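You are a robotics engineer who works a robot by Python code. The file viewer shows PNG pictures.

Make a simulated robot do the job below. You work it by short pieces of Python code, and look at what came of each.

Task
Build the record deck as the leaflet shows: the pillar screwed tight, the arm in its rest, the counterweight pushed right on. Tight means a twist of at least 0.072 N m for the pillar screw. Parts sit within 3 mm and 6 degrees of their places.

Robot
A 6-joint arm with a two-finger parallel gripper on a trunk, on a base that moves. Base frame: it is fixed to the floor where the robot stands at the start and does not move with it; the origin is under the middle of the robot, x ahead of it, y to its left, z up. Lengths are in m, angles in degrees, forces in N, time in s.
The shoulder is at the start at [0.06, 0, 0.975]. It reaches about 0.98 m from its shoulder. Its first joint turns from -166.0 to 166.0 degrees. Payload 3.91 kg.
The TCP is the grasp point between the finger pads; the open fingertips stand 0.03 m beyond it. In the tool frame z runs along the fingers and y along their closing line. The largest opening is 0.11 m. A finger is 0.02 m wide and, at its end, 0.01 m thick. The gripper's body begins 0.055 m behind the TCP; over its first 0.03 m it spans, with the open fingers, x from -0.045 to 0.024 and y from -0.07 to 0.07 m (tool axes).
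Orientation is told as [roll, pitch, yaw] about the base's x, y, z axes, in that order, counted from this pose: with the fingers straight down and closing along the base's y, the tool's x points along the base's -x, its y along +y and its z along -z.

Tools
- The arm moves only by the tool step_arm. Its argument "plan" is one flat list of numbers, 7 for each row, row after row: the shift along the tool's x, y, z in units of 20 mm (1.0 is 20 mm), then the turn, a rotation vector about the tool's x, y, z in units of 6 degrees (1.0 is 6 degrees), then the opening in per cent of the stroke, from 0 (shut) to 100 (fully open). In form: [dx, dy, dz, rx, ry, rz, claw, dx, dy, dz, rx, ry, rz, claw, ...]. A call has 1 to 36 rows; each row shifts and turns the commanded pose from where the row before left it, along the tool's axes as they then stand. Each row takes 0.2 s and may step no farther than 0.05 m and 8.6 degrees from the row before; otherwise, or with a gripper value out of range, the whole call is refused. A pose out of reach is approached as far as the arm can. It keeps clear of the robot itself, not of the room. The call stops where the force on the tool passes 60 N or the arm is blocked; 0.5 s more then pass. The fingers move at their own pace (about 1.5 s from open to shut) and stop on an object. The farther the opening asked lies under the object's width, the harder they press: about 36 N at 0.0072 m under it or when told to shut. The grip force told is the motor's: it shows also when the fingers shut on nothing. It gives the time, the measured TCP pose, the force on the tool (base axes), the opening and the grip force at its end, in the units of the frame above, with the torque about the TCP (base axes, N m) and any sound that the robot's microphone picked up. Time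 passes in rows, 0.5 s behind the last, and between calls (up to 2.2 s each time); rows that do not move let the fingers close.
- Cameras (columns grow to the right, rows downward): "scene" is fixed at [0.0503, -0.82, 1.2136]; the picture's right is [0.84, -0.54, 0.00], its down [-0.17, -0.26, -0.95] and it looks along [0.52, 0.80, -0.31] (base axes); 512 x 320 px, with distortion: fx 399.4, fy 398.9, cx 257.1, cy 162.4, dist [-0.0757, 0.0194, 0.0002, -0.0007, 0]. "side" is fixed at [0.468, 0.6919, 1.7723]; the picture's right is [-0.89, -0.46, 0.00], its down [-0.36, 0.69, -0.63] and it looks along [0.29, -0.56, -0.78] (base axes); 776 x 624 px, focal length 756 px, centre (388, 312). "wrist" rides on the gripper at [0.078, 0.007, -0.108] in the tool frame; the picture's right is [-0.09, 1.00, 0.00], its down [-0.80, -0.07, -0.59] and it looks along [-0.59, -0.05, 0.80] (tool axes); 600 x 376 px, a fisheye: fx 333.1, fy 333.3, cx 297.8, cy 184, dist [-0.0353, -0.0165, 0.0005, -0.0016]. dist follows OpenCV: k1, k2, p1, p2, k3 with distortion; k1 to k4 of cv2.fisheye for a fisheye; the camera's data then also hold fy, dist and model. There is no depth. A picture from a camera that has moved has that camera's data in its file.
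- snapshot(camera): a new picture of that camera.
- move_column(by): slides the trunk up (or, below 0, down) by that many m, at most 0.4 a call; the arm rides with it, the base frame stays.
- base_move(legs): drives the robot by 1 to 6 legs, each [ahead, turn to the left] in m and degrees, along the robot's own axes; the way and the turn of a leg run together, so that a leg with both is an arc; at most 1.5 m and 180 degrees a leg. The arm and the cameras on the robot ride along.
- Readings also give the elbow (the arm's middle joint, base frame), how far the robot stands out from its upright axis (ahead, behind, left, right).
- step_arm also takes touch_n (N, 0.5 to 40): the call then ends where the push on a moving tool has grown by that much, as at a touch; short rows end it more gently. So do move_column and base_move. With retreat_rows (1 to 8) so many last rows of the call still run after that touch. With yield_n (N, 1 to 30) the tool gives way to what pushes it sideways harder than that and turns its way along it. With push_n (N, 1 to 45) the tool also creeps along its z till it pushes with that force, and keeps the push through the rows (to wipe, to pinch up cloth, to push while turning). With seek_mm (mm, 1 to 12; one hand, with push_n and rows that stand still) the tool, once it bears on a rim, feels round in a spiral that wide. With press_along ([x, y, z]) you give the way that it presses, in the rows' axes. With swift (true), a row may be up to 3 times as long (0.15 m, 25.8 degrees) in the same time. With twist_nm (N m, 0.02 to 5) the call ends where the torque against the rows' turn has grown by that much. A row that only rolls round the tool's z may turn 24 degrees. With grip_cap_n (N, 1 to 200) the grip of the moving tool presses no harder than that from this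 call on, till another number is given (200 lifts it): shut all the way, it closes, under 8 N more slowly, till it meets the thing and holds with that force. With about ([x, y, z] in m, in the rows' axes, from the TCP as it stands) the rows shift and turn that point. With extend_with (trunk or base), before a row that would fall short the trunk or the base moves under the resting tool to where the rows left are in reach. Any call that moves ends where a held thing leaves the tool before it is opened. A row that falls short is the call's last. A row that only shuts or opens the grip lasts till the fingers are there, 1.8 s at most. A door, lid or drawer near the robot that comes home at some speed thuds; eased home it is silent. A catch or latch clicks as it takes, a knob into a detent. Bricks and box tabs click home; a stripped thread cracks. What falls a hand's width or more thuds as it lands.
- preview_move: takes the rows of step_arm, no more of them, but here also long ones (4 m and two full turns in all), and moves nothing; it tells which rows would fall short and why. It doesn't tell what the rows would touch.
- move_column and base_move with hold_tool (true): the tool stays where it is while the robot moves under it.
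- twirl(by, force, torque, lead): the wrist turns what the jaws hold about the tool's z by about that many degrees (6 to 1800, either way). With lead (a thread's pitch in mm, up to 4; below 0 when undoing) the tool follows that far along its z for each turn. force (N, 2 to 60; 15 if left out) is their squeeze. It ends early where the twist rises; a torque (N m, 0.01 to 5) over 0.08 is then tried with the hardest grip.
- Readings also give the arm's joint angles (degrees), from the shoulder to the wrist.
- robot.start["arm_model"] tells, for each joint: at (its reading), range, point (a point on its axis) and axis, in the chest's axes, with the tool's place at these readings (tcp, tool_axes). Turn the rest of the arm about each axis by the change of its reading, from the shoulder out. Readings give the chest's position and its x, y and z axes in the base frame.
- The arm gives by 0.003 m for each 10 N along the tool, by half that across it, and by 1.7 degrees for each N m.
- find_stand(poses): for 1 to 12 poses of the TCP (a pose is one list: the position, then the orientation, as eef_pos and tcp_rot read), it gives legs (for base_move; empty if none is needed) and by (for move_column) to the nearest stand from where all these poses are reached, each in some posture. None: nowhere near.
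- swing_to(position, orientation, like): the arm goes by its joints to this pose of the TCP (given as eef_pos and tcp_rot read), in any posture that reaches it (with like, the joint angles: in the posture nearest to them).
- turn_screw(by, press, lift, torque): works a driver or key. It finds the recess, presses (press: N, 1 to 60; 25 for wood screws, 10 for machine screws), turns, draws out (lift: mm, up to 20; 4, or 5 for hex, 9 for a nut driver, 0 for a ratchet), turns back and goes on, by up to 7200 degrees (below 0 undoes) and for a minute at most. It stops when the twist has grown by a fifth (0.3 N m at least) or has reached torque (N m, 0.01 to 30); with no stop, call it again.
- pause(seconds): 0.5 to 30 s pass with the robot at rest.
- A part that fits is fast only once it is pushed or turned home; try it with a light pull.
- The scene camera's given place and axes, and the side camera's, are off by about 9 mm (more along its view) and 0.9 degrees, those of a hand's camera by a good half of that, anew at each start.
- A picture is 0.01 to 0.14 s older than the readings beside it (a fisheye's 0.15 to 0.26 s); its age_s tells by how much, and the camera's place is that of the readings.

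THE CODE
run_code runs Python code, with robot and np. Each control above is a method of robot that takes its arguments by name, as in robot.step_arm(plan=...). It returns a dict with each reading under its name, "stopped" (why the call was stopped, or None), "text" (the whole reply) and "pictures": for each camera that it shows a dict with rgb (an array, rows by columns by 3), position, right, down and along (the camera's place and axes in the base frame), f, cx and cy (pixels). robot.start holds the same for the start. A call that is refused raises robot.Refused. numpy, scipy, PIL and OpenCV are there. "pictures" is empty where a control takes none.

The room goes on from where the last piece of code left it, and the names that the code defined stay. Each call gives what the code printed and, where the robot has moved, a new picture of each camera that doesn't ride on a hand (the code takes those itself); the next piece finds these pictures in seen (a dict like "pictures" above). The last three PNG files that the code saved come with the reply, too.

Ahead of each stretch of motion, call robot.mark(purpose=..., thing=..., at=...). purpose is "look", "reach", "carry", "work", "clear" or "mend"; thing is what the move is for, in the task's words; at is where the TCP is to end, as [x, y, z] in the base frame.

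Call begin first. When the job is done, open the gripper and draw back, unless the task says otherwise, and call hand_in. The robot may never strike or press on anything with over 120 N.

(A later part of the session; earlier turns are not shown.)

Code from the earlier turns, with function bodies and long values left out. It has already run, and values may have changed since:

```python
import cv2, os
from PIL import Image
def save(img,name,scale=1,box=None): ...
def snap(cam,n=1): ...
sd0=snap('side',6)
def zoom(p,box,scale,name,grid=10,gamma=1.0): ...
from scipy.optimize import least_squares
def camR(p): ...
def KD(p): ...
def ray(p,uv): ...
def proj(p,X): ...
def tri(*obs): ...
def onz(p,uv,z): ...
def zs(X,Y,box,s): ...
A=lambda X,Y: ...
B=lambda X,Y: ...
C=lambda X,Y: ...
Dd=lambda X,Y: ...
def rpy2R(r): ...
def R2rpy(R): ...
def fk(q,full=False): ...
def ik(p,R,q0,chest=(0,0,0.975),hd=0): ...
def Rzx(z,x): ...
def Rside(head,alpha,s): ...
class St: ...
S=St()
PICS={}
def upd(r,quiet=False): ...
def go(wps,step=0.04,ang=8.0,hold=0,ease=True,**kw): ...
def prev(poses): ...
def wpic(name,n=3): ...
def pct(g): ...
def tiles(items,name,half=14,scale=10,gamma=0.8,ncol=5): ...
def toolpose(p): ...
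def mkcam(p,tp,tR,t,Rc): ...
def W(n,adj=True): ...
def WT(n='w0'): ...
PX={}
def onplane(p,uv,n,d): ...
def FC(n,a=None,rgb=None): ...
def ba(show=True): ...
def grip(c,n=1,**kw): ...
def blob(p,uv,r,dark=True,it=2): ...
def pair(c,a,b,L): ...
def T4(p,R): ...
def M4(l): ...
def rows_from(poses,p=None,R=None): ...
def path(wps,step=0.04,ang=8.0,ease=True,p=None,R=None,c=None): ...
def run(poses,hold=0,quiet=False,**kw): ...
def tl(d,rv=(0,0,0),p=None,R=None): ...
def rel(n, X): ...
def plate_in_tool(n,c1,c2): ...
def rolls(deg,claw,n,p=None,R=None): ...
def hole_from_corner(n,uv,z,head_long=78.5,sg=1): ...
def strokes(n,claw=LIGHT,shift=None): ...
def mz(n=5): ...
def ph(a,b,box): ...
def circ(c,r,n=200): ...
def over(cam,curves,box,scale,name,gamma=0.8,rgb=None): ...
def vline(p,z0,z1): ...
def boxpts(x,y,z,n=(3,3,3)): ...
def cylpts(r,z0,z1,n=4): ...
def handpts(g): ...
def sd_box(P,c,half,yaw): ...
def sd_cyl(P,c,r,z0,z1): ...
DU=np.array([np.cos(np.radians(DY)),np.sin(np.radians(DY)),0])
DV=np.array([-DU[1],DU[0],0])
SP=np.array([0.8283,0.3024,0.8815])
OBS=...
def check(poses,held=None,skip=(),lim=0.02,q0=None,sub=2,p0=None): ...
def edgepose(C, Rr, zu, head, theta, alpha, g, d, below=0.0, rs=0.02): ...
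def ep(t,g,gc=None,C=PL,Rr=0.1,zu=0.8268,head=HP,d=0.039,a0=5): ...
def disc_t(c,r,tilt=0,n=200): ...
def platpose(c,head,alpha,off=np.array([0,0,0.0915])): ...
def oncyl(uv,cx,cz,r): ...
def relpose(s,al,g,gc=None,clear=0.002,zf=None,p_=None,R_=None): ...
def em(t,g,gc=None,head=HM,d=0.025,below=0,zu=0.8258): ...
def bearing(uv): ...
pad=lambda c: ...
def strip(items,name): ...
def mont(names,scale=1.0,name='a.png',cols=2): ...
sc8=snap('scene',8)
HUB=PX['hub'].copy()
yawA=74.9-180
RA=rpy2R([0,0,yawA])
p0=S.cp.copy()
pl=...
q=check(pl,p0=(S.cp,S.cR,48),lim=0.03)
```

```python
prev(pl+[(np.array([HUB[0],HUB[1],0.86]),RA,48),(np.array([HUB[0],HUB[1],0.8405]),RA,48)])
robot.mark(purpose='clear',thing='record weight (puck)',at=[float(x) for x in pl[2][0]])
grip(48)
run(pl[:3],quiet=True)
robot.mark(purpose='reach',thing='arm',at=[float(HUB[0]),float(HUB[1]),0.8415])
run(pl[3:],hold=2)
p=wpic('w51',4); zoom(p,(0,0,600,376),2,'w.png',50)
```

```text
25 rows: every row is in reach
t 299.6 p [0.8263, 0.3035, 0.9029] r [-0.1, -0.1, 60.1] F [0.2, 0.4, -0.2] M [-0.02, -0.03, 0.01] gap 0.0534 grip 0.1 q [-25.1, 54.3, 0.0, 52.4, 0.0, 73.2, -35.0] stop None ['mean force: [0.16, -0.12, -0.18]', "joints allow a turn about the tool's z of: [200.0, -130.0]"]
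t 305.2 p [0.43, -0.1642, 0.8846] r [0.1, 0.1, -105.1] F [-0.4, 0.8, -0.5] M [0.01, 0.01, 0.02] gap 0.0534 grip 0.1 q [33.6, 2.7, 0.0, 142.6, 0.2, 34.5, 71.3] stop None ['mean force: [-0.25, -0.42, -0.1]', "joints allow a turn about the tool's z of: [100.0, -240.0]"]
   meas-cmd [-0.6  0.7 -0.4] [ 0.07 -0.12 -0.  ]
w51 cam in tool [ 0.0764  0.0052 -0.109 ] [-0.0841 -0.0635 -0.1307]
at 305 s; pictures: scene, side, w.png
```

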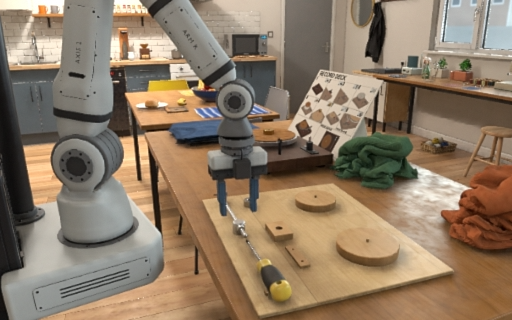

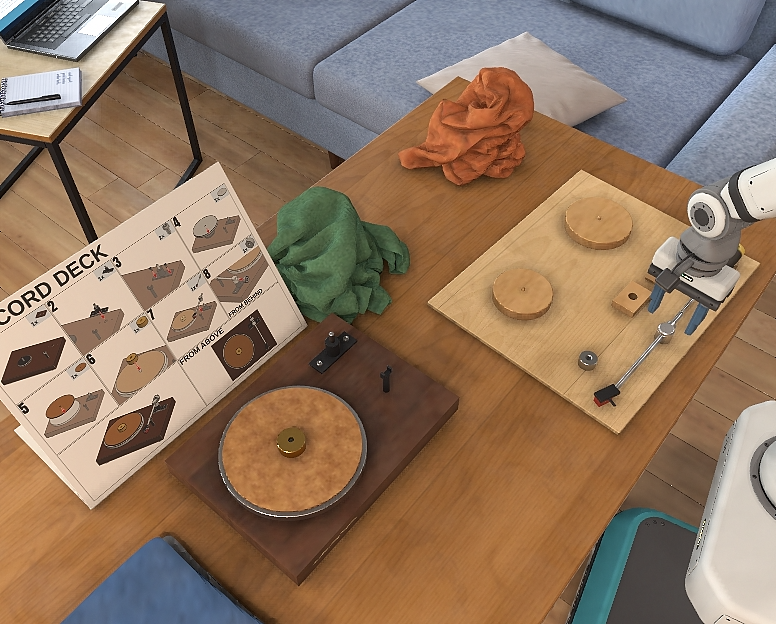

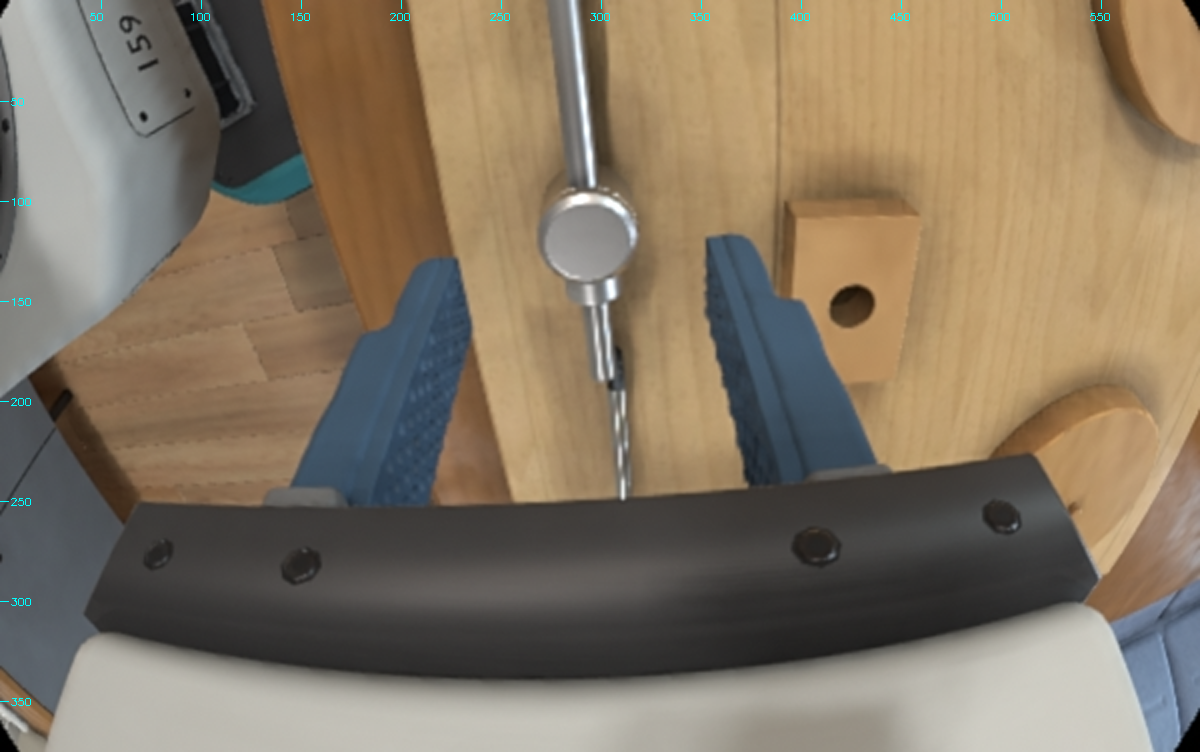

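```python
c=W('w51'); sd1=snap('side',6)['rgb']
th=np.radians(74.9); A_=np.array([np.cos(th),np.sin(th),0]); B_=np.array([-np.sin(th),np.cos(th),0])
def ring(c0,ax,r,n=60):
    ax=np.array(ax,float); ax/=np.linalg.norm(ax); u=np.cross(ax,[0.3,0.2,0.93] if abs(ax[2])<.8 else [1,0,0]); u/=np.linalg.norm(u); v=np.cross(ax,u); a=np.linspace(0,2*np.pi,n,endpoint=False)
    return np.array(c0)+r*(np.outer(np.cos(a),u)+np.outer(np.sin(a),v))
def seg(a,b,n=30): return np.linspace(a,b,n)
def armcurves(top,A_,Z=np.array([0,0,1.])):
    B_=np.cross(Z,A_); ax=top-Z*0.0065
    return [(ring(top,Z,0.0115),(255,0,0)),(ring(top-Z*0.0015,Z,0.013),(0,255,0)),(ring(top-Z*0.0265,Z,0.013),(0,0,255)),(seg(ax+A_*.013+B_*.004,ax+A_*.145+B_*.004,60),(255,0,255)),(seg(ax+A_*.013-B_*.004,ax+A_*.145-B_*.004,60),(255,0,255)),(ring(ax-A_*.022,A_,.00725,30),(255,255,0)),(ring(ax-A_*.05,A_,.004,20),(255,255,0))]
over(c,armcurves(HUB,A_),(230,0,360,200),6,'a.png')
zoom(c['rgb'],(230,0,360,200),6,'b.png',10)
for uv in [(294,118)]:
    X=onz(c,uv,0.832); print(X, rel('w51',X))
```

```text
[ 0.4303 -0.1645  0.832 ] [0.0015 0.0007 0.0534]
at 305 s; pictures: a.png, b.png
```

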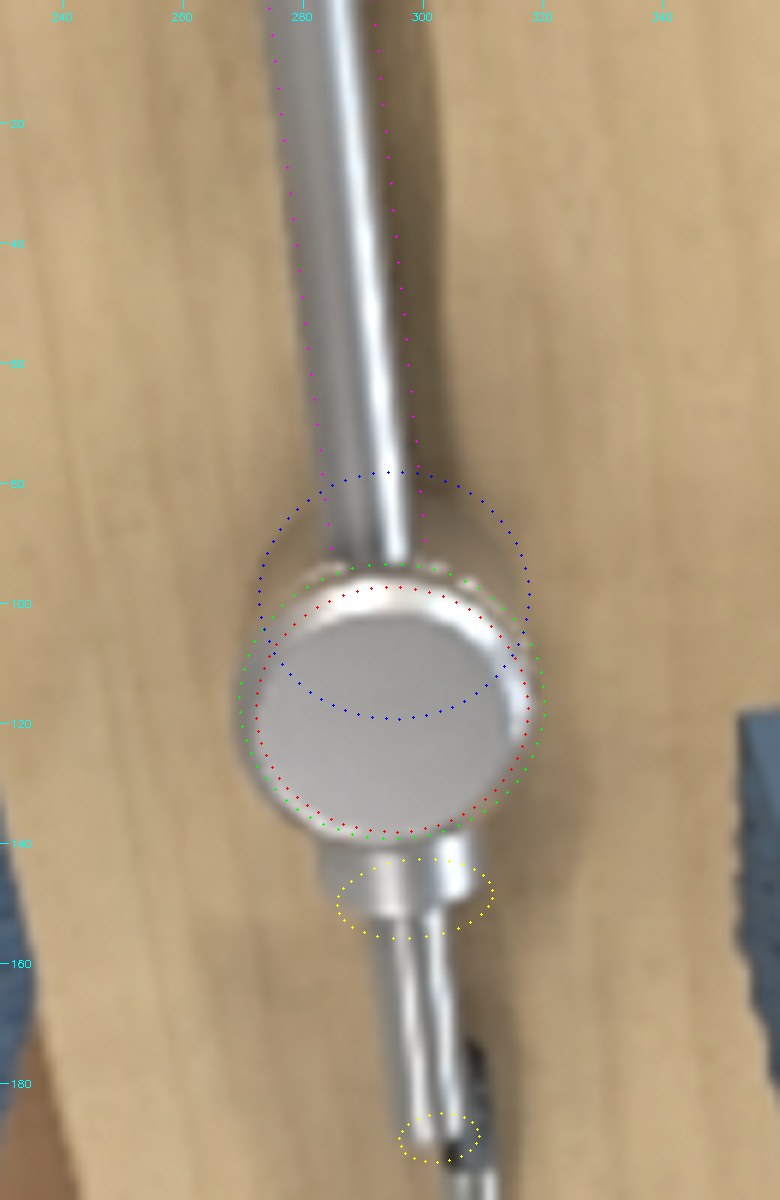

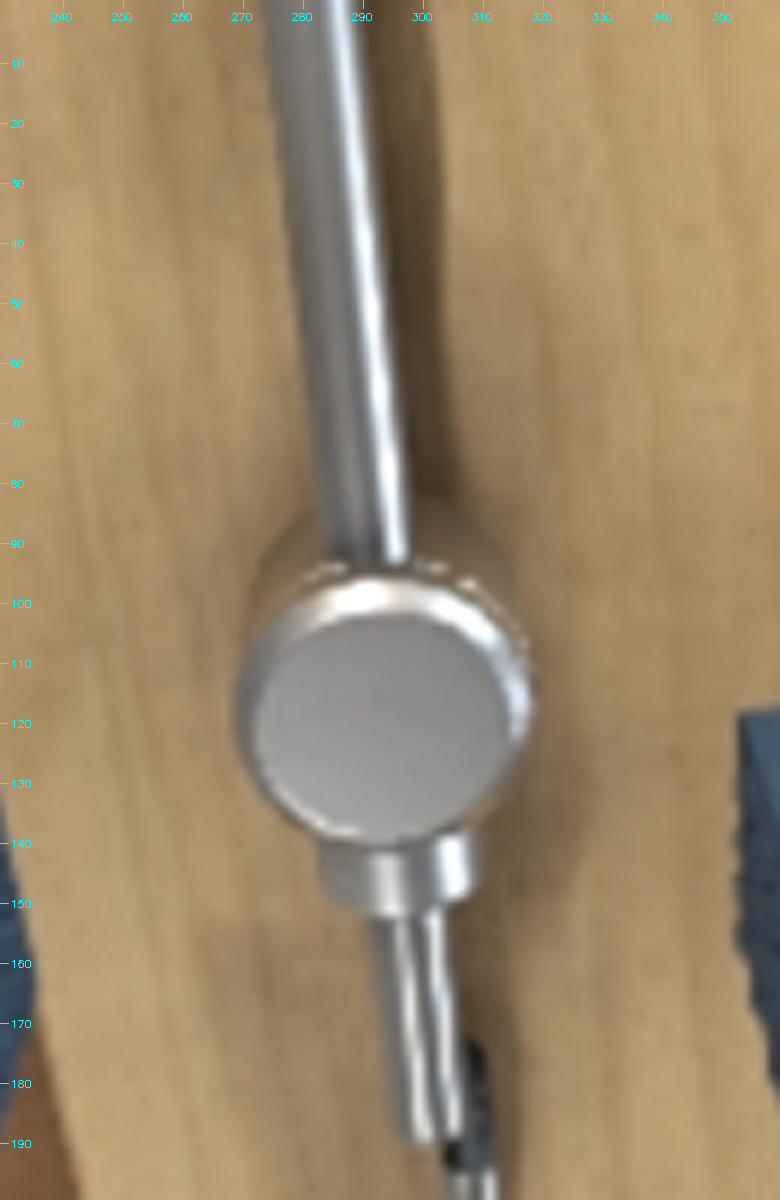

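```python
X=onz(c,(293.4,120),0.832); r_=rel('w51',X); print(X,r_)
tgt=S.cp+S.R@np.array([r_[0],r_[1],0])*0.7; tgt[2]=0.8418
go([(tgt,RA,34)],step=0.016,touch_n=6)
if S.last['stopped'] is None:
    grip(0); grip(0,2)
    p=wpic('w52',4); zoom(p,(150,0,450,260),4,'w.png',20)
```

```text
[ 0.4297 -0.1655  0.832 ] [0.0004 0.0003 0.0534]
t 307.4 p [0.4303, -0.1652, 0.8419] r [0.0, 0.0, -105.1] F [-0.4, -0.1, -0.1] M [0.0, -0.02, 0.0] gap 0.0382 grip 0.1 q [33.5, 9.5, 0.0, 144.6, 0.2, 25.7, 71.3] stop None ["joints allow a turn about the tool's z of: [100.0, -240.0]"]
   meas-cmd [-0.6 -0.5  0.1] [ 0.  0. -0.]
t 308.2 p [0.4304, -0.1651, 0.8418] r [0.1, 0.0, -105.1] F [0.5, 0.5, -0.3] M [0.0, 0.02, -0.01] gap 0.0252 grip 36.2 q [33.5, 9.6, 0.0, 144.6, 0.2, 25.7, 71.3] stop None ['mean force: [0.0, 0.02, 0.07]', "joints allow a turn about the tool's z of: [100.0, -240.0]"]
t 308.7 p [0.4303, -0.1652, 0.8418] r [0.0, 0.0, -105.1] F [-0.1, 0.5, -0.3] M [0.1, -0.05, 0.02] gap 0.0252 grip 36.4 q [33.5, 9.6, 0.0, 144.6, 0.1, 25.7, 71.4] stop None ['mean force: [-0.04, 0.12, -0.02]', "joints allow a turn about the tool's z of: [100.0, -240.0]"]
w52 cam in tool [ 0.0765  0.0064 -0.1085] [-0.1329 -0.1005 -0.1798]
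at 309 s; pictures: scene, side, w.png
```

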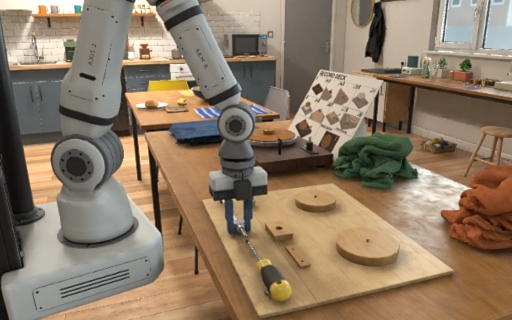

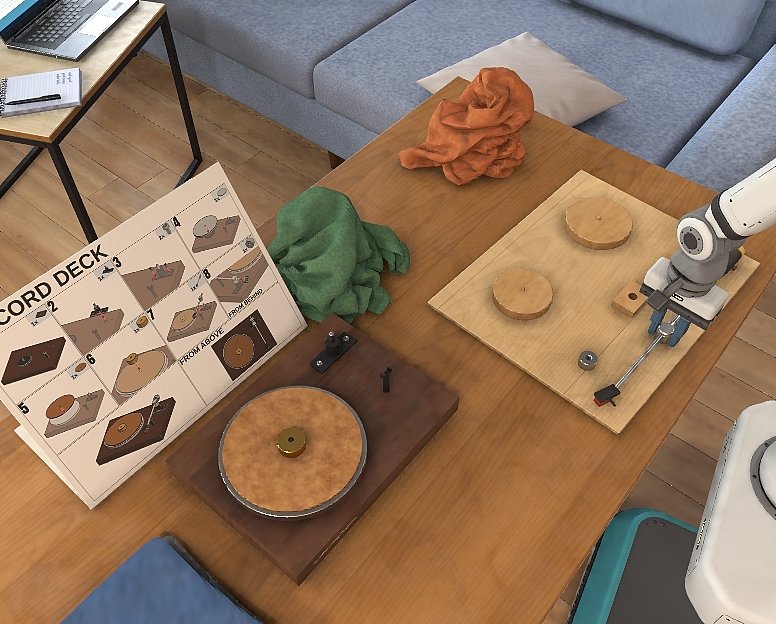

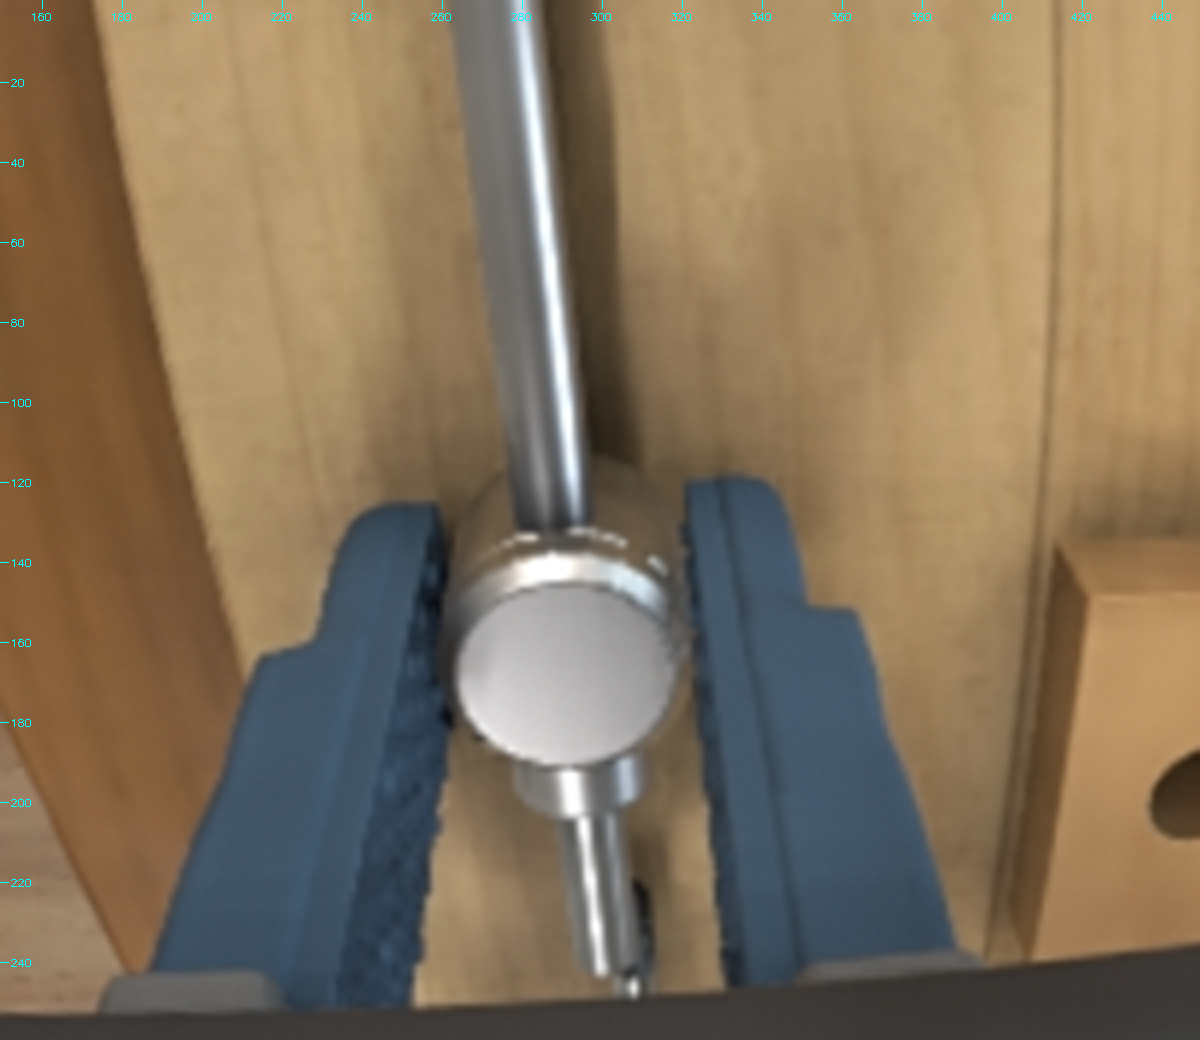

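```python
ct=WT('w52')
def fitring(cam,uvs,z):
    P=np.array([onz(cam,uv,z) for uv in uvs]); 
    s=least_squares(lambda x:np.hypot(P[:,0]-x[0],P[:,1]-x[1])-x[2],[P[:,0].mean(),P[:,1].mean(),.01]); return s.x, s.fun.std()
top=np.array([0,0,0.0095]); 
over(ct,armcurves(top,np.array([1.,0,0]),np.array([0,0,-1.])),(235,0,345,250),5,'a.png')
zoom(ct['rgb'],(245,100,335,250),8,'b.png',10,0.8)
```

```text
at 309 s; pictures: a.png, b.png
```

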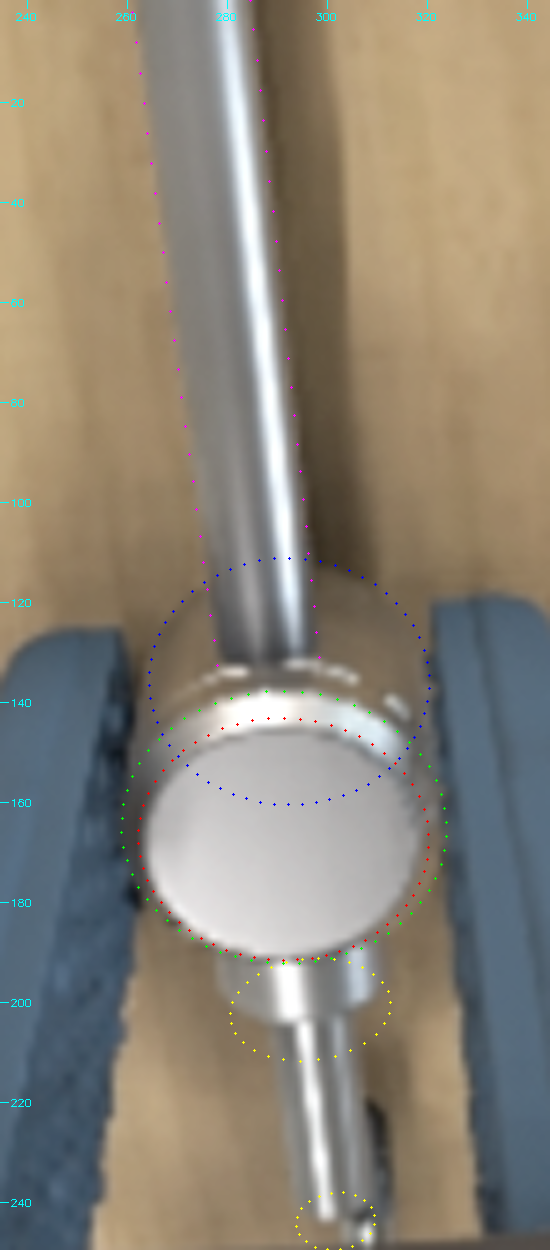

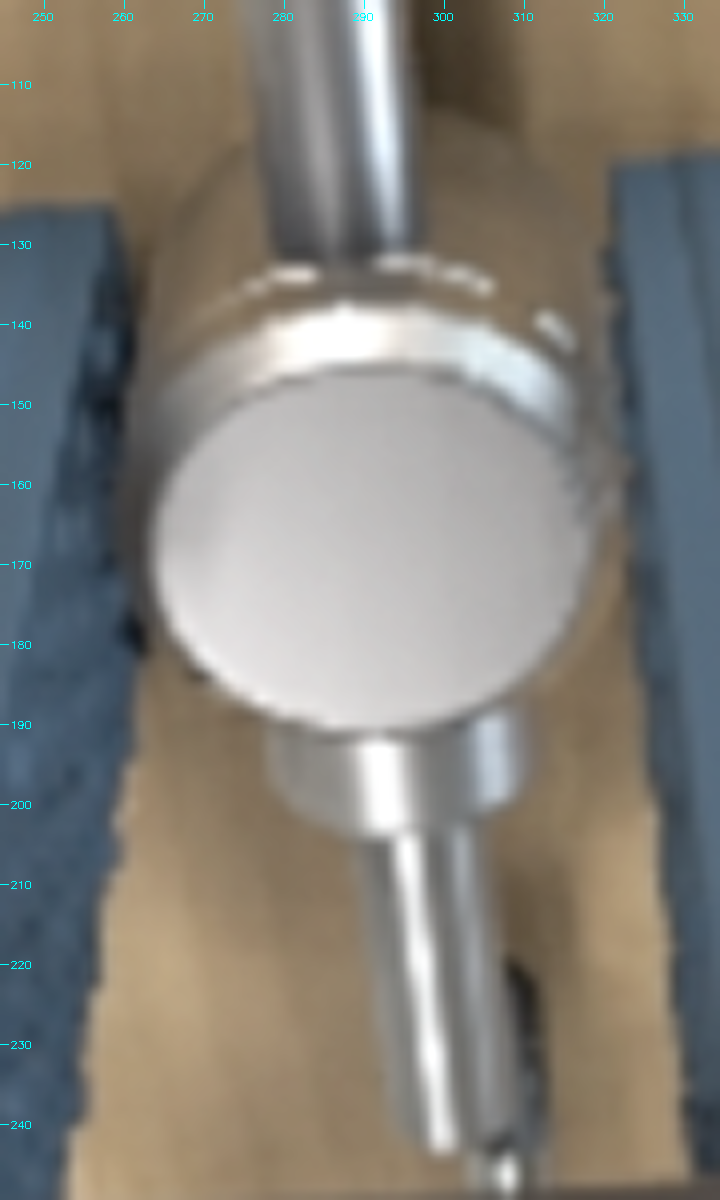

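```python
PIL_=np.array([0.867,0.1283,0]); RD=rpy2R([0,0,-11.7])
armpts=np.vstack([cylpts(.013,.0095,.0363),boxpts((-.05,.145),(-.004,.004),(.012,.02),(30,2,2)),boxpts((.14,.185),(-.025,.025),(.01,.0363))])
p0=S.cp.copy()
look=PIL_-0.06*DU-0.02*DV+[0,0,0.955]
pl=path([(p0+[0,0,0.025],RA,0),(p0+[0.04,0.025,0.095],rpy2R([0,0,-92]),0),([0.70,0.06,0.972],rpy2R([0,0,-28]),0),(look,RD,0)],step=0.036,ang=7)
print(len(pl)); check(pl,held=(0.026,armpts),skip=('arm',),lim=0.03); prev(pl)
robot.mark(purpose='carry',thing='arm',at=[0.867,0.1283,0.9093])
run(pl,hold=2)
p=wpic('w53',4); zoom(p,(0,0,600,376),2,'w.png',50,0.7)
```

```text
18
q min [-11.  -1.   0.  74.   0.  29.  23.] max [ 33.  38.   0. 144.   0.  68.  72.] end [-11.  38.   0.  74.   0.  68.  23.] max step [4. 5. 0. 7. 0. 7. 5.]
[((0.0078, 1), ('held', 'board')), ((0.0126, 1), ('fin+1', 'board')), ((0.0126, 1), ('fin-1', 'board')), ((0.013300000000000001, 1), ('held', 'table')), ((0.0181, 1), ('fin+1', 'table')), ((0.0181, 1), ('fin-1', 'table')), ((0.0215, 1), ('held', 'driver')), ((0.0237, 1), ('held', 'cw'))]
18 rows: every row is in reach
t 312.8 p [0.8036, 0.1218, 0.9548] r [0.1, -0.2, -11.9] F [0.2, 0.4, -0.7] M [-0.01, -0.05, 0.0] gap 0.0252 grip 36.0 q [-10.9, 38.1, 0.0, 74.1, 0.1, 67.4, 22.8] stop None ['mean force: [0.2, 0.25, -0.74]', "joints allow a turn about the tool's z of: [150.0, -190.0]"]
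   meas-cmd [-0.6  0.9 -0.2] [ 0.06 -0.22 -0.2 ]
w53 cam in tool [ 0.0787  0.0049 -0.1083] [-0.0695 -0.0106  0.0627]
at 313 s; pictures: scene, side, w.png
```

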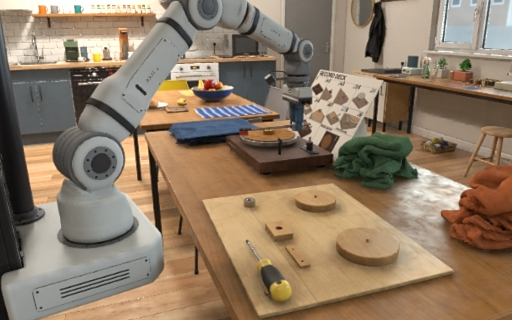

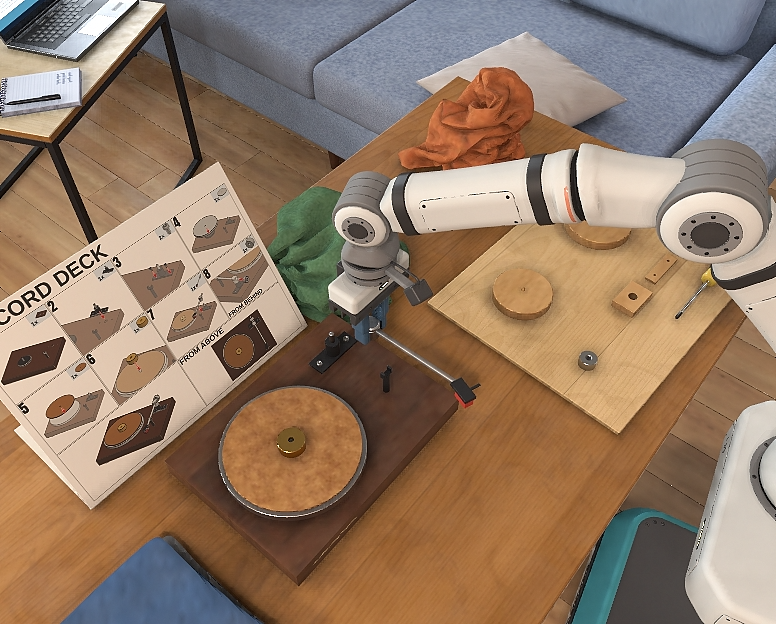

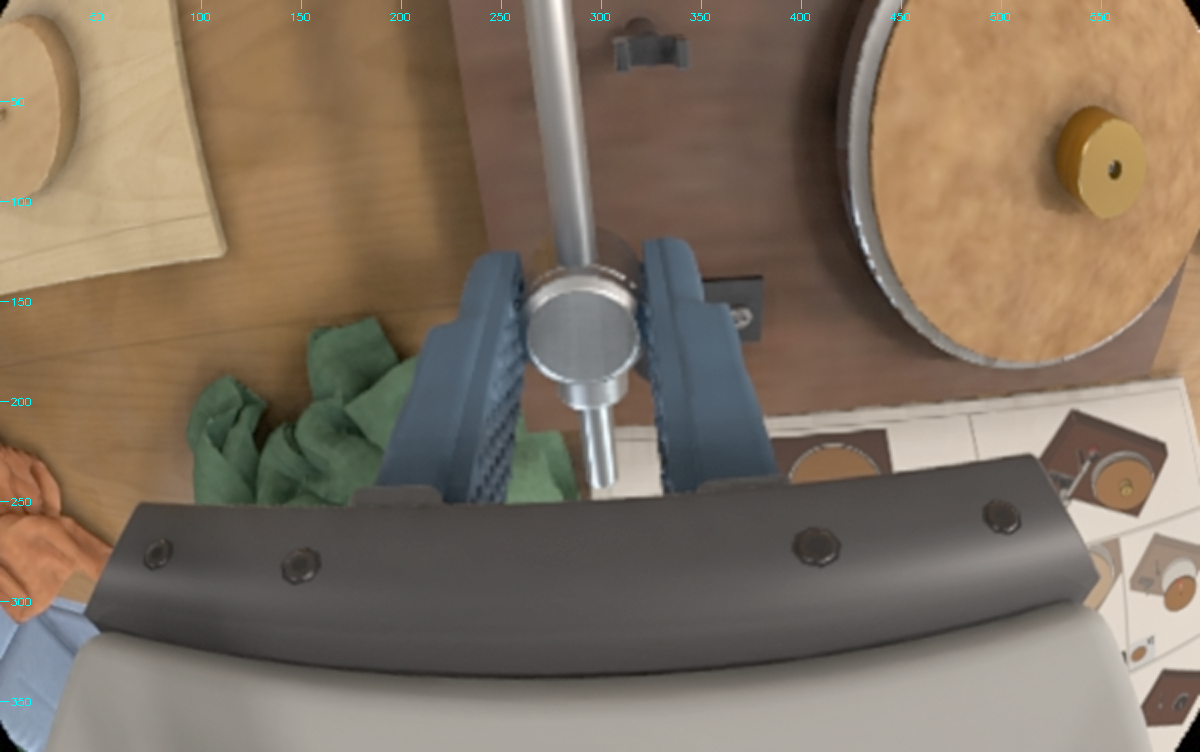

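```python
c=W('w53')
zoom(c['rgb'],(295,0,355,50),14,'a.png',5,0.5)
zoom(c['rgb'],(335,125,395,185),12,'b.png',5,0.6)
for k in ['prongL','prongR','rb','pin2']: print(k,proj(c,PX[k]))
print('screwL',proj(c,np.array([0.8737,0.1579,0.851])),'spindle',proj(c,np.array([0.8283,0.3024,0.886])))
tiles_=[PICS['w52']['rgb'][0:250,240:340],PICS['w53']['rgb'][0:250,240:340]]
Image.fromarray(cv2.resize(np.hstack(tiles_),None,fx=4,fy=4,interpolation=cv2.INTER_CUBIC)).save('c.png')
```

```text
prongL [340.8649  30.6564]
prongR [313.0675  34.6491]
rb [319.2304  16.659 ]
pin2 [333.081  198.7054]
screwL [369.8109 159.8657] spindle [558.2195  87.2687]
at 313 s; pictures: a.png, b.png, c.png
```

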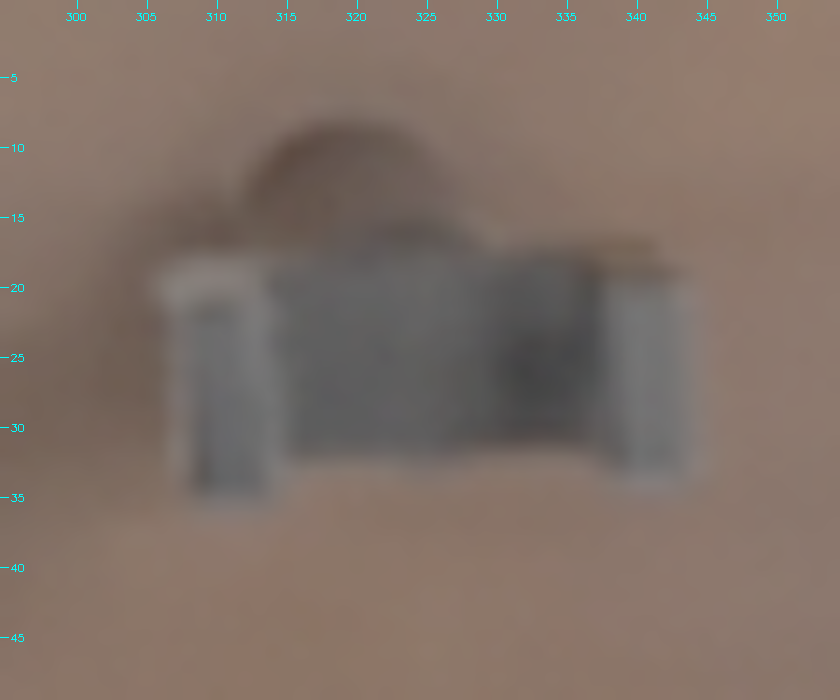

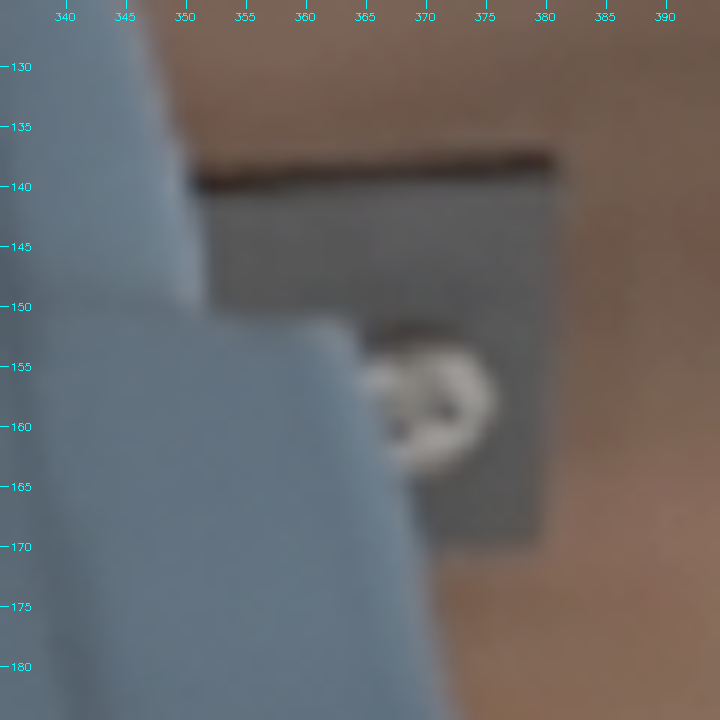

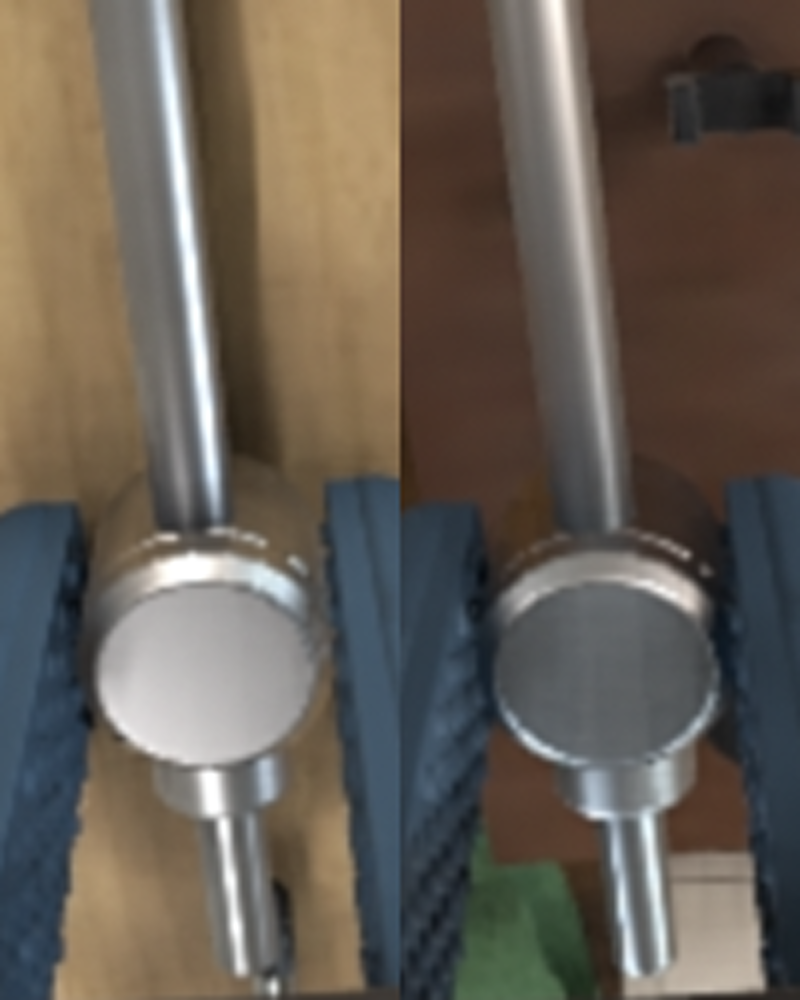

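```python
F_=onz(c,(325.8,27.5),0.8945); print('fork',F_,rel('w53',F_), 'gap',np.linalg.norm(onz(c,(314,28),.8945)-onz(c,(337.5,27),.8945)))
rbp=onz(c,(319.3,15.3),0.8445); print('post base',rbp)
for z in (0.849,0.851):
    sL=onz(c,(370,158.3),z); print('screw',sL,'pillar',sL-0.03*DV,rel('w53',sL-0.03*DV))
c1=onz(c,(381,139.3),0.8475); c2=onz(c,(380,170.5),0.8475); print(c1,c2,np.linalg.norm(c1-c2),(c1+c2)/2-0.04*DV, rel('w53',(c1+c2)/2-0.04*DV))
Pe=(c1+c2)/2-0.04*DV
d=F_-Pe; print('heading',np.degrees(np.arctan2(-d[1],-d[0])), np.linalg.norm(d[:2]))
d=rel('w53',F_)-rel('w53',Pe); print('in tool',np.degrees(np.arctan2(d[1],d[0])))
tp,tR=toolpose(PICS['w53']); print(tp,R2rpy(tR),S.p,R2rpy(S.R))
# tube's line in tool frame
ct=WT('w53'); img=ct['rgb'].astype(float).mean(2)
for v in (5,30,60,90,120):
    print(v,np.round(img[v,256:304:1]).astype(int))
```

```text
fork [0.7638 0.1501 0.8945] [0.0456 0.02   0.0606] gap 0.011253937936316072
post base [0.764  0.15   0.8445]
screw [0.8738 0.1584 0.849 ] pillar [0.8677 0.129  0.849 ] [-0.0603  0.0208  0.1065]
screw [0.8724 0.1583 0.851 ] pillar [0.8663 0.1289 0.851 ] [-0.059   0.0204  0.1045]
[0.8609 0.1694 0.8475] [0.888  0.1642 0.8475] 0.027558471486612286 [0.8664 0.1277 0.8475] [-0.0593  0.0192  0.108 ]
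heading -12.34383671730617 0.1049821411910618
in tool 0.46507232811291116
[0.804  0.121  0.9552] [  0.1348  -0.2052 -11.9314] [0.8036 0.1218 0.9548] [  0.1  -0.2 -11.9]
5 [ 63  63  63  62  63  65  77  85  90  96 104 112 117 117 112 112 116 125 142 164 191 214 236 246 228 183 139 117 107  90  65  61  62  63  64  63  63
  64  63  63  63  64  63  63  62  62  63  62]
30 [ 56  55  55  55  55  55  55  55  61  75  84  88  92  97 102 105 104 102 105 109 117 132 150 167 188 206 210 194 159 129 111 100  72  50  41  43  43
  43  42  41  41  41  41  42  42  41  42  41]
60 [ 57  57  57  57  57  57  58  57  57  56  57  57  61  73  85  86  88  89  92  93  94  95  99 103 111 123 136 154 174 190 179 154 126 109 100  87  65
  58  59  60  59  60  59  58  58  57  57  58]
90 [ 58  58  58  58  58  59  59  58  58  58  58  58  58  58  58  58  61  70  75  77  80  82  83  84  87  89  91  94 101 112 127 148 168 174 151 121 100
  95  80  61  57  58  58  59  58  58  58  58]
120 [ 56  56  57  57  57  57  57  58  58  58  59  59  60  59  59  57  56  54  54  55  56  54  56  59  64  69  73  76  77  75  73  75  78  84 103 130 152
 129 101  81  72  61  49  46  47  46  46  47]
at 313 s; pictures: none, as the robot has not moved
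```

```python
for uv in [(273.7,5),(276.45,30),(280.45,60),(283.45,90),(299.6,240)]:
    print(np.round(onz(ct,uv,0.016)*1000,2))
tgt=S.p+S.R@np.array([-0.0595,0.0200,0]); tgt[2]=0.934; print(tgt)
tgt[:2]=0.5*(tgt[:2]+PIL_[:2])+[0,0.0007]
RD=rpy2R([0,0,-11.9])
pl=path([(S.cp+0.7*(tgt-S.cp)*[1,1,0.35],RD,0),(tgt,RD,0)],step=0.018)
check(pl,held=(0.026,armpts),skip=('arm',),lim=0.015)
run(pl,hold=2)
p=wpic('w54',4); zoom(p,(170,0,430,260),4,'w.png',20,0.6)
```

```text
[62.82  0.14 16.  ]
[53.59  0.09 16.  ]
[42.3   0.27 16.  ]
[30.6   0.09 16.  ]
[-47.22  -0.77  16.  ]
[0.8659 0.1291 0.934 ]
q min [-11.  40.   0.  55.   0.  69.  23.] max [-11.  50.   0.  72.   0.  74.  23.] end [-11.  50.   0.  55.   0.  74.  23.] max step [0. 3. 0. 5. 0. 2. 0.]
[((0.0047, 6), ('held', 'pillar')), ((0.0095, 6), ('fin-1', 'pillar')), ((0.010199999999999999, 6), ('fin+1', 'pillar'))]
t 314.6 p [0.8671, 0.128, 0.9337] r [0.1, -0.2, -12.0] F [0.3, 0.9, -1.2] M [-0.04, -0.05, 0.03] gap 0.0252 grip 35.8 q [-10.5, 49.9, 0.0, 55.8, 0.1, 74.0, 22.5] stop None ['mean force: [-0.11, 0.07, -0.73]', "joints allow a turn about the tool's z of: [150.0, -190.0]"]
   meas-cmd [ 0.6 -1.4 -0.3] [ 0.06 -0.22 -0.1 ]
w54 cam in tool [ 0.0796  0.0068 -0.1093] [-0.0393 -0.2177 -0.1329]
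at 315 s; pictures: scene, side, w.png
```

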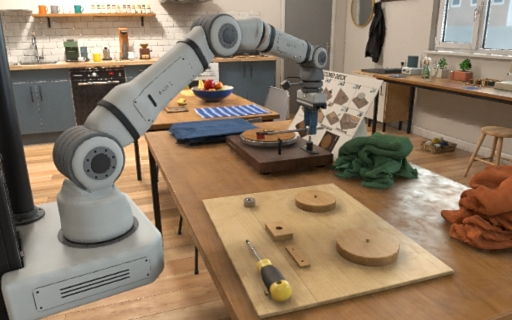

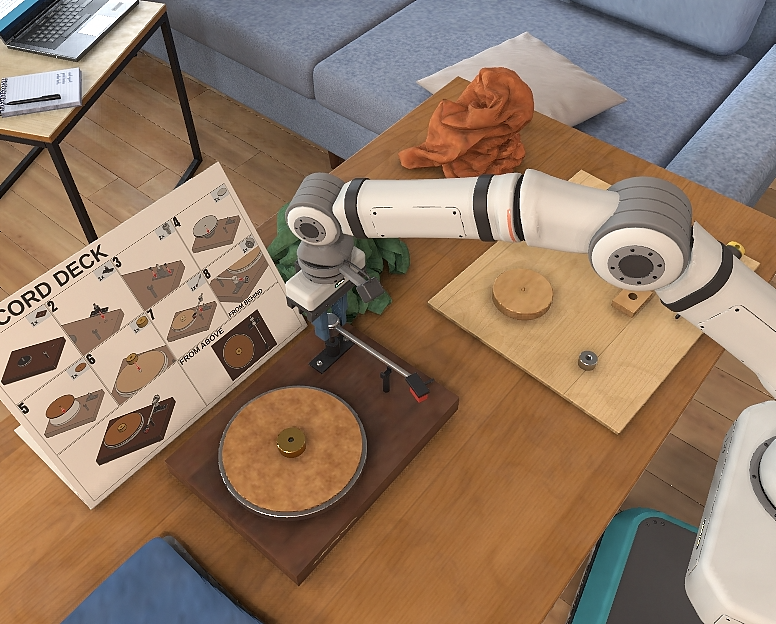

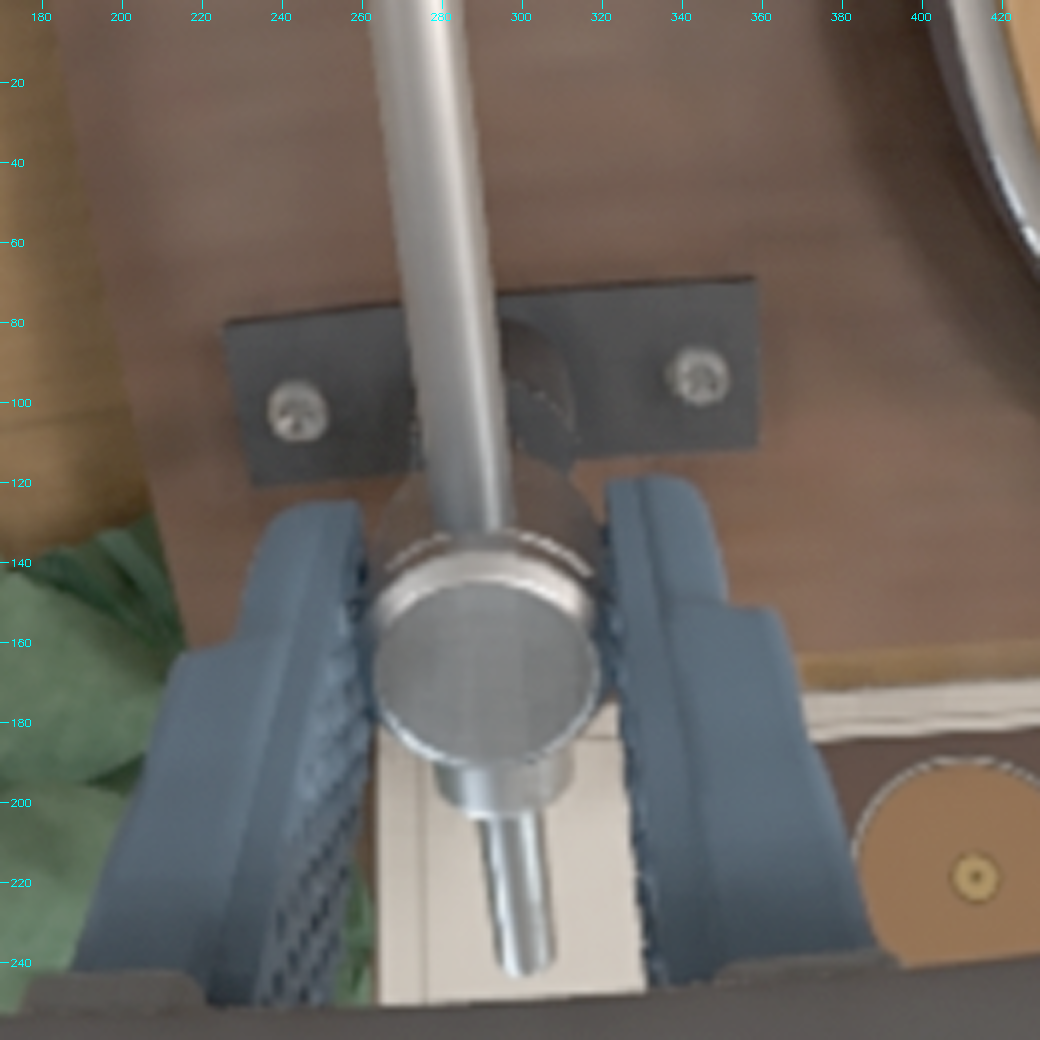

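```python
ct=WT('w54'); zt=S.p[2]-0.8475
cor=[(225.8,80.8),(358.3,69.8),(359,111),(232.8,121)]
P=np.array([onz(ct,uv,zt) for uv in cor]); print(np.round(P*1000,1),P.mean(0)*1000)
print('len',np.linalg.norm(P[0]-P[1]),np.linalg.norm(P[3]-P[2]),'w',np.linalg.norm(P[0]-P[3]),np.linalg.norm(P[1]-P[2]))
d=(P[1]+P[2]-P[0]-P[3]); print('plate yaw in tool',np.degrees(np.arctan2(-d[0],d[1])))
Q=np.array([onz(ct,uv,zt-0.0025) for uv in [(244,102.2),(344.3,93.3)]]); print(Q*1000,Q.mean(0)*1000,np.linalg.norm(Q[0]-Q[1]))
over(ct,[(ring([0,0,zt],[0,0,1],.011),(255,0,0)),(ring([0,0,S.p[2]-0.873],[0,0,1],.011),(0,255,0))],(215,55,375,135),7,'a.png',0.5)
```

```text
[[ 15.2 -38.9  86.2]
 [ 14.8  39.1  86.2]
 [-12.   39.1  86.2]
 [-11.7 -39.4  86.2]] [ 1.578 -0.031 86.2  ]
len 0.07798990222046223 0.07847214732224135 w 0.026976049179003734 0.026776479651710344
plate yaw in tool 0.24501995862218443
[[  1.0008 -29.6672  83.7   ]
 [  1.2591  30.0202  83.7   ]] [ 1.1299  0.1765 83.7   ] 0.05968790549863826
at 315 s; pictures: a.png
```

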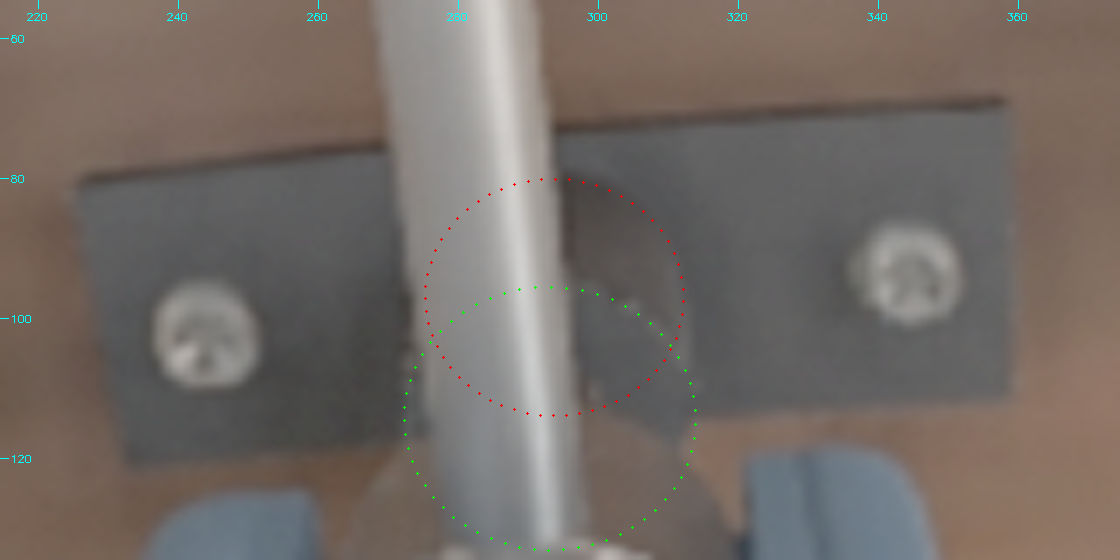

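```python
a=S.cp+S.R@np.array([0.0009,0,0]); 
pl=[(np.r_[a[:2],z],RD,0) for z in (0.931,0.928,0.925,0.921,0.917,0.914,0.9115,0.9095,0.908,0.9065)]
run(pl,touch_n=4)
print(S.last['text'][-400:])
p=wpic('w55',4); zoom(p,(170,0,430,260),4,'w.png',20,0.6)
```

```text
t 317.0 p [0.8663, 0.129, 0.9096] r [0.1, -0.2, -12.0] F [0.1, 0.4, -1.6] M [-0.02, -0.04, -0.02] gap 0.0252 grip 35.7 q [-10.6, 50.8, 0.0, 57.8, 0.1, 71.1, 22.5] stop stopped in row 10: the force on the tool changed by as much as was asked; the commanded pose now lies on the row's line, as far along as the tool got ["joints allow a turn about the tool's z of: [150.0, -190.0]", "stopped in row 10: the force on the tool changed by as much as was asked; the commanded pose now lies on the row's line, as far along as the tool got"]
   meas-cmd [ 0.7 -0.6  0. ] [ 0.06 -0.22 -0.1 ]
nk travel left (down, up): [-0.4, 0.21]
robot x, y, heading: [0.1192, -0.0013, 0.0]
stands out: [0.793, 0.26, 0.263, 0.263]
chest position: [0.1207, -0.0002, 0.9738]
chest axes: [[1.0, -0.0001, -0.0004], [0.0001, 1.0, -0.0001], [0.0004, 0.0001, 1.0]]
stopped in row 10: the force on the tool changed by as much as was asked; the commanded pose now lies on the row's line, as far along as the tool got
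w55 cam in tool [ 0.0775  0.0048 -0.1083] [-0.1292 -0.0197 -0.0802]
at 317 s; pictures: scene, side, w.png
```

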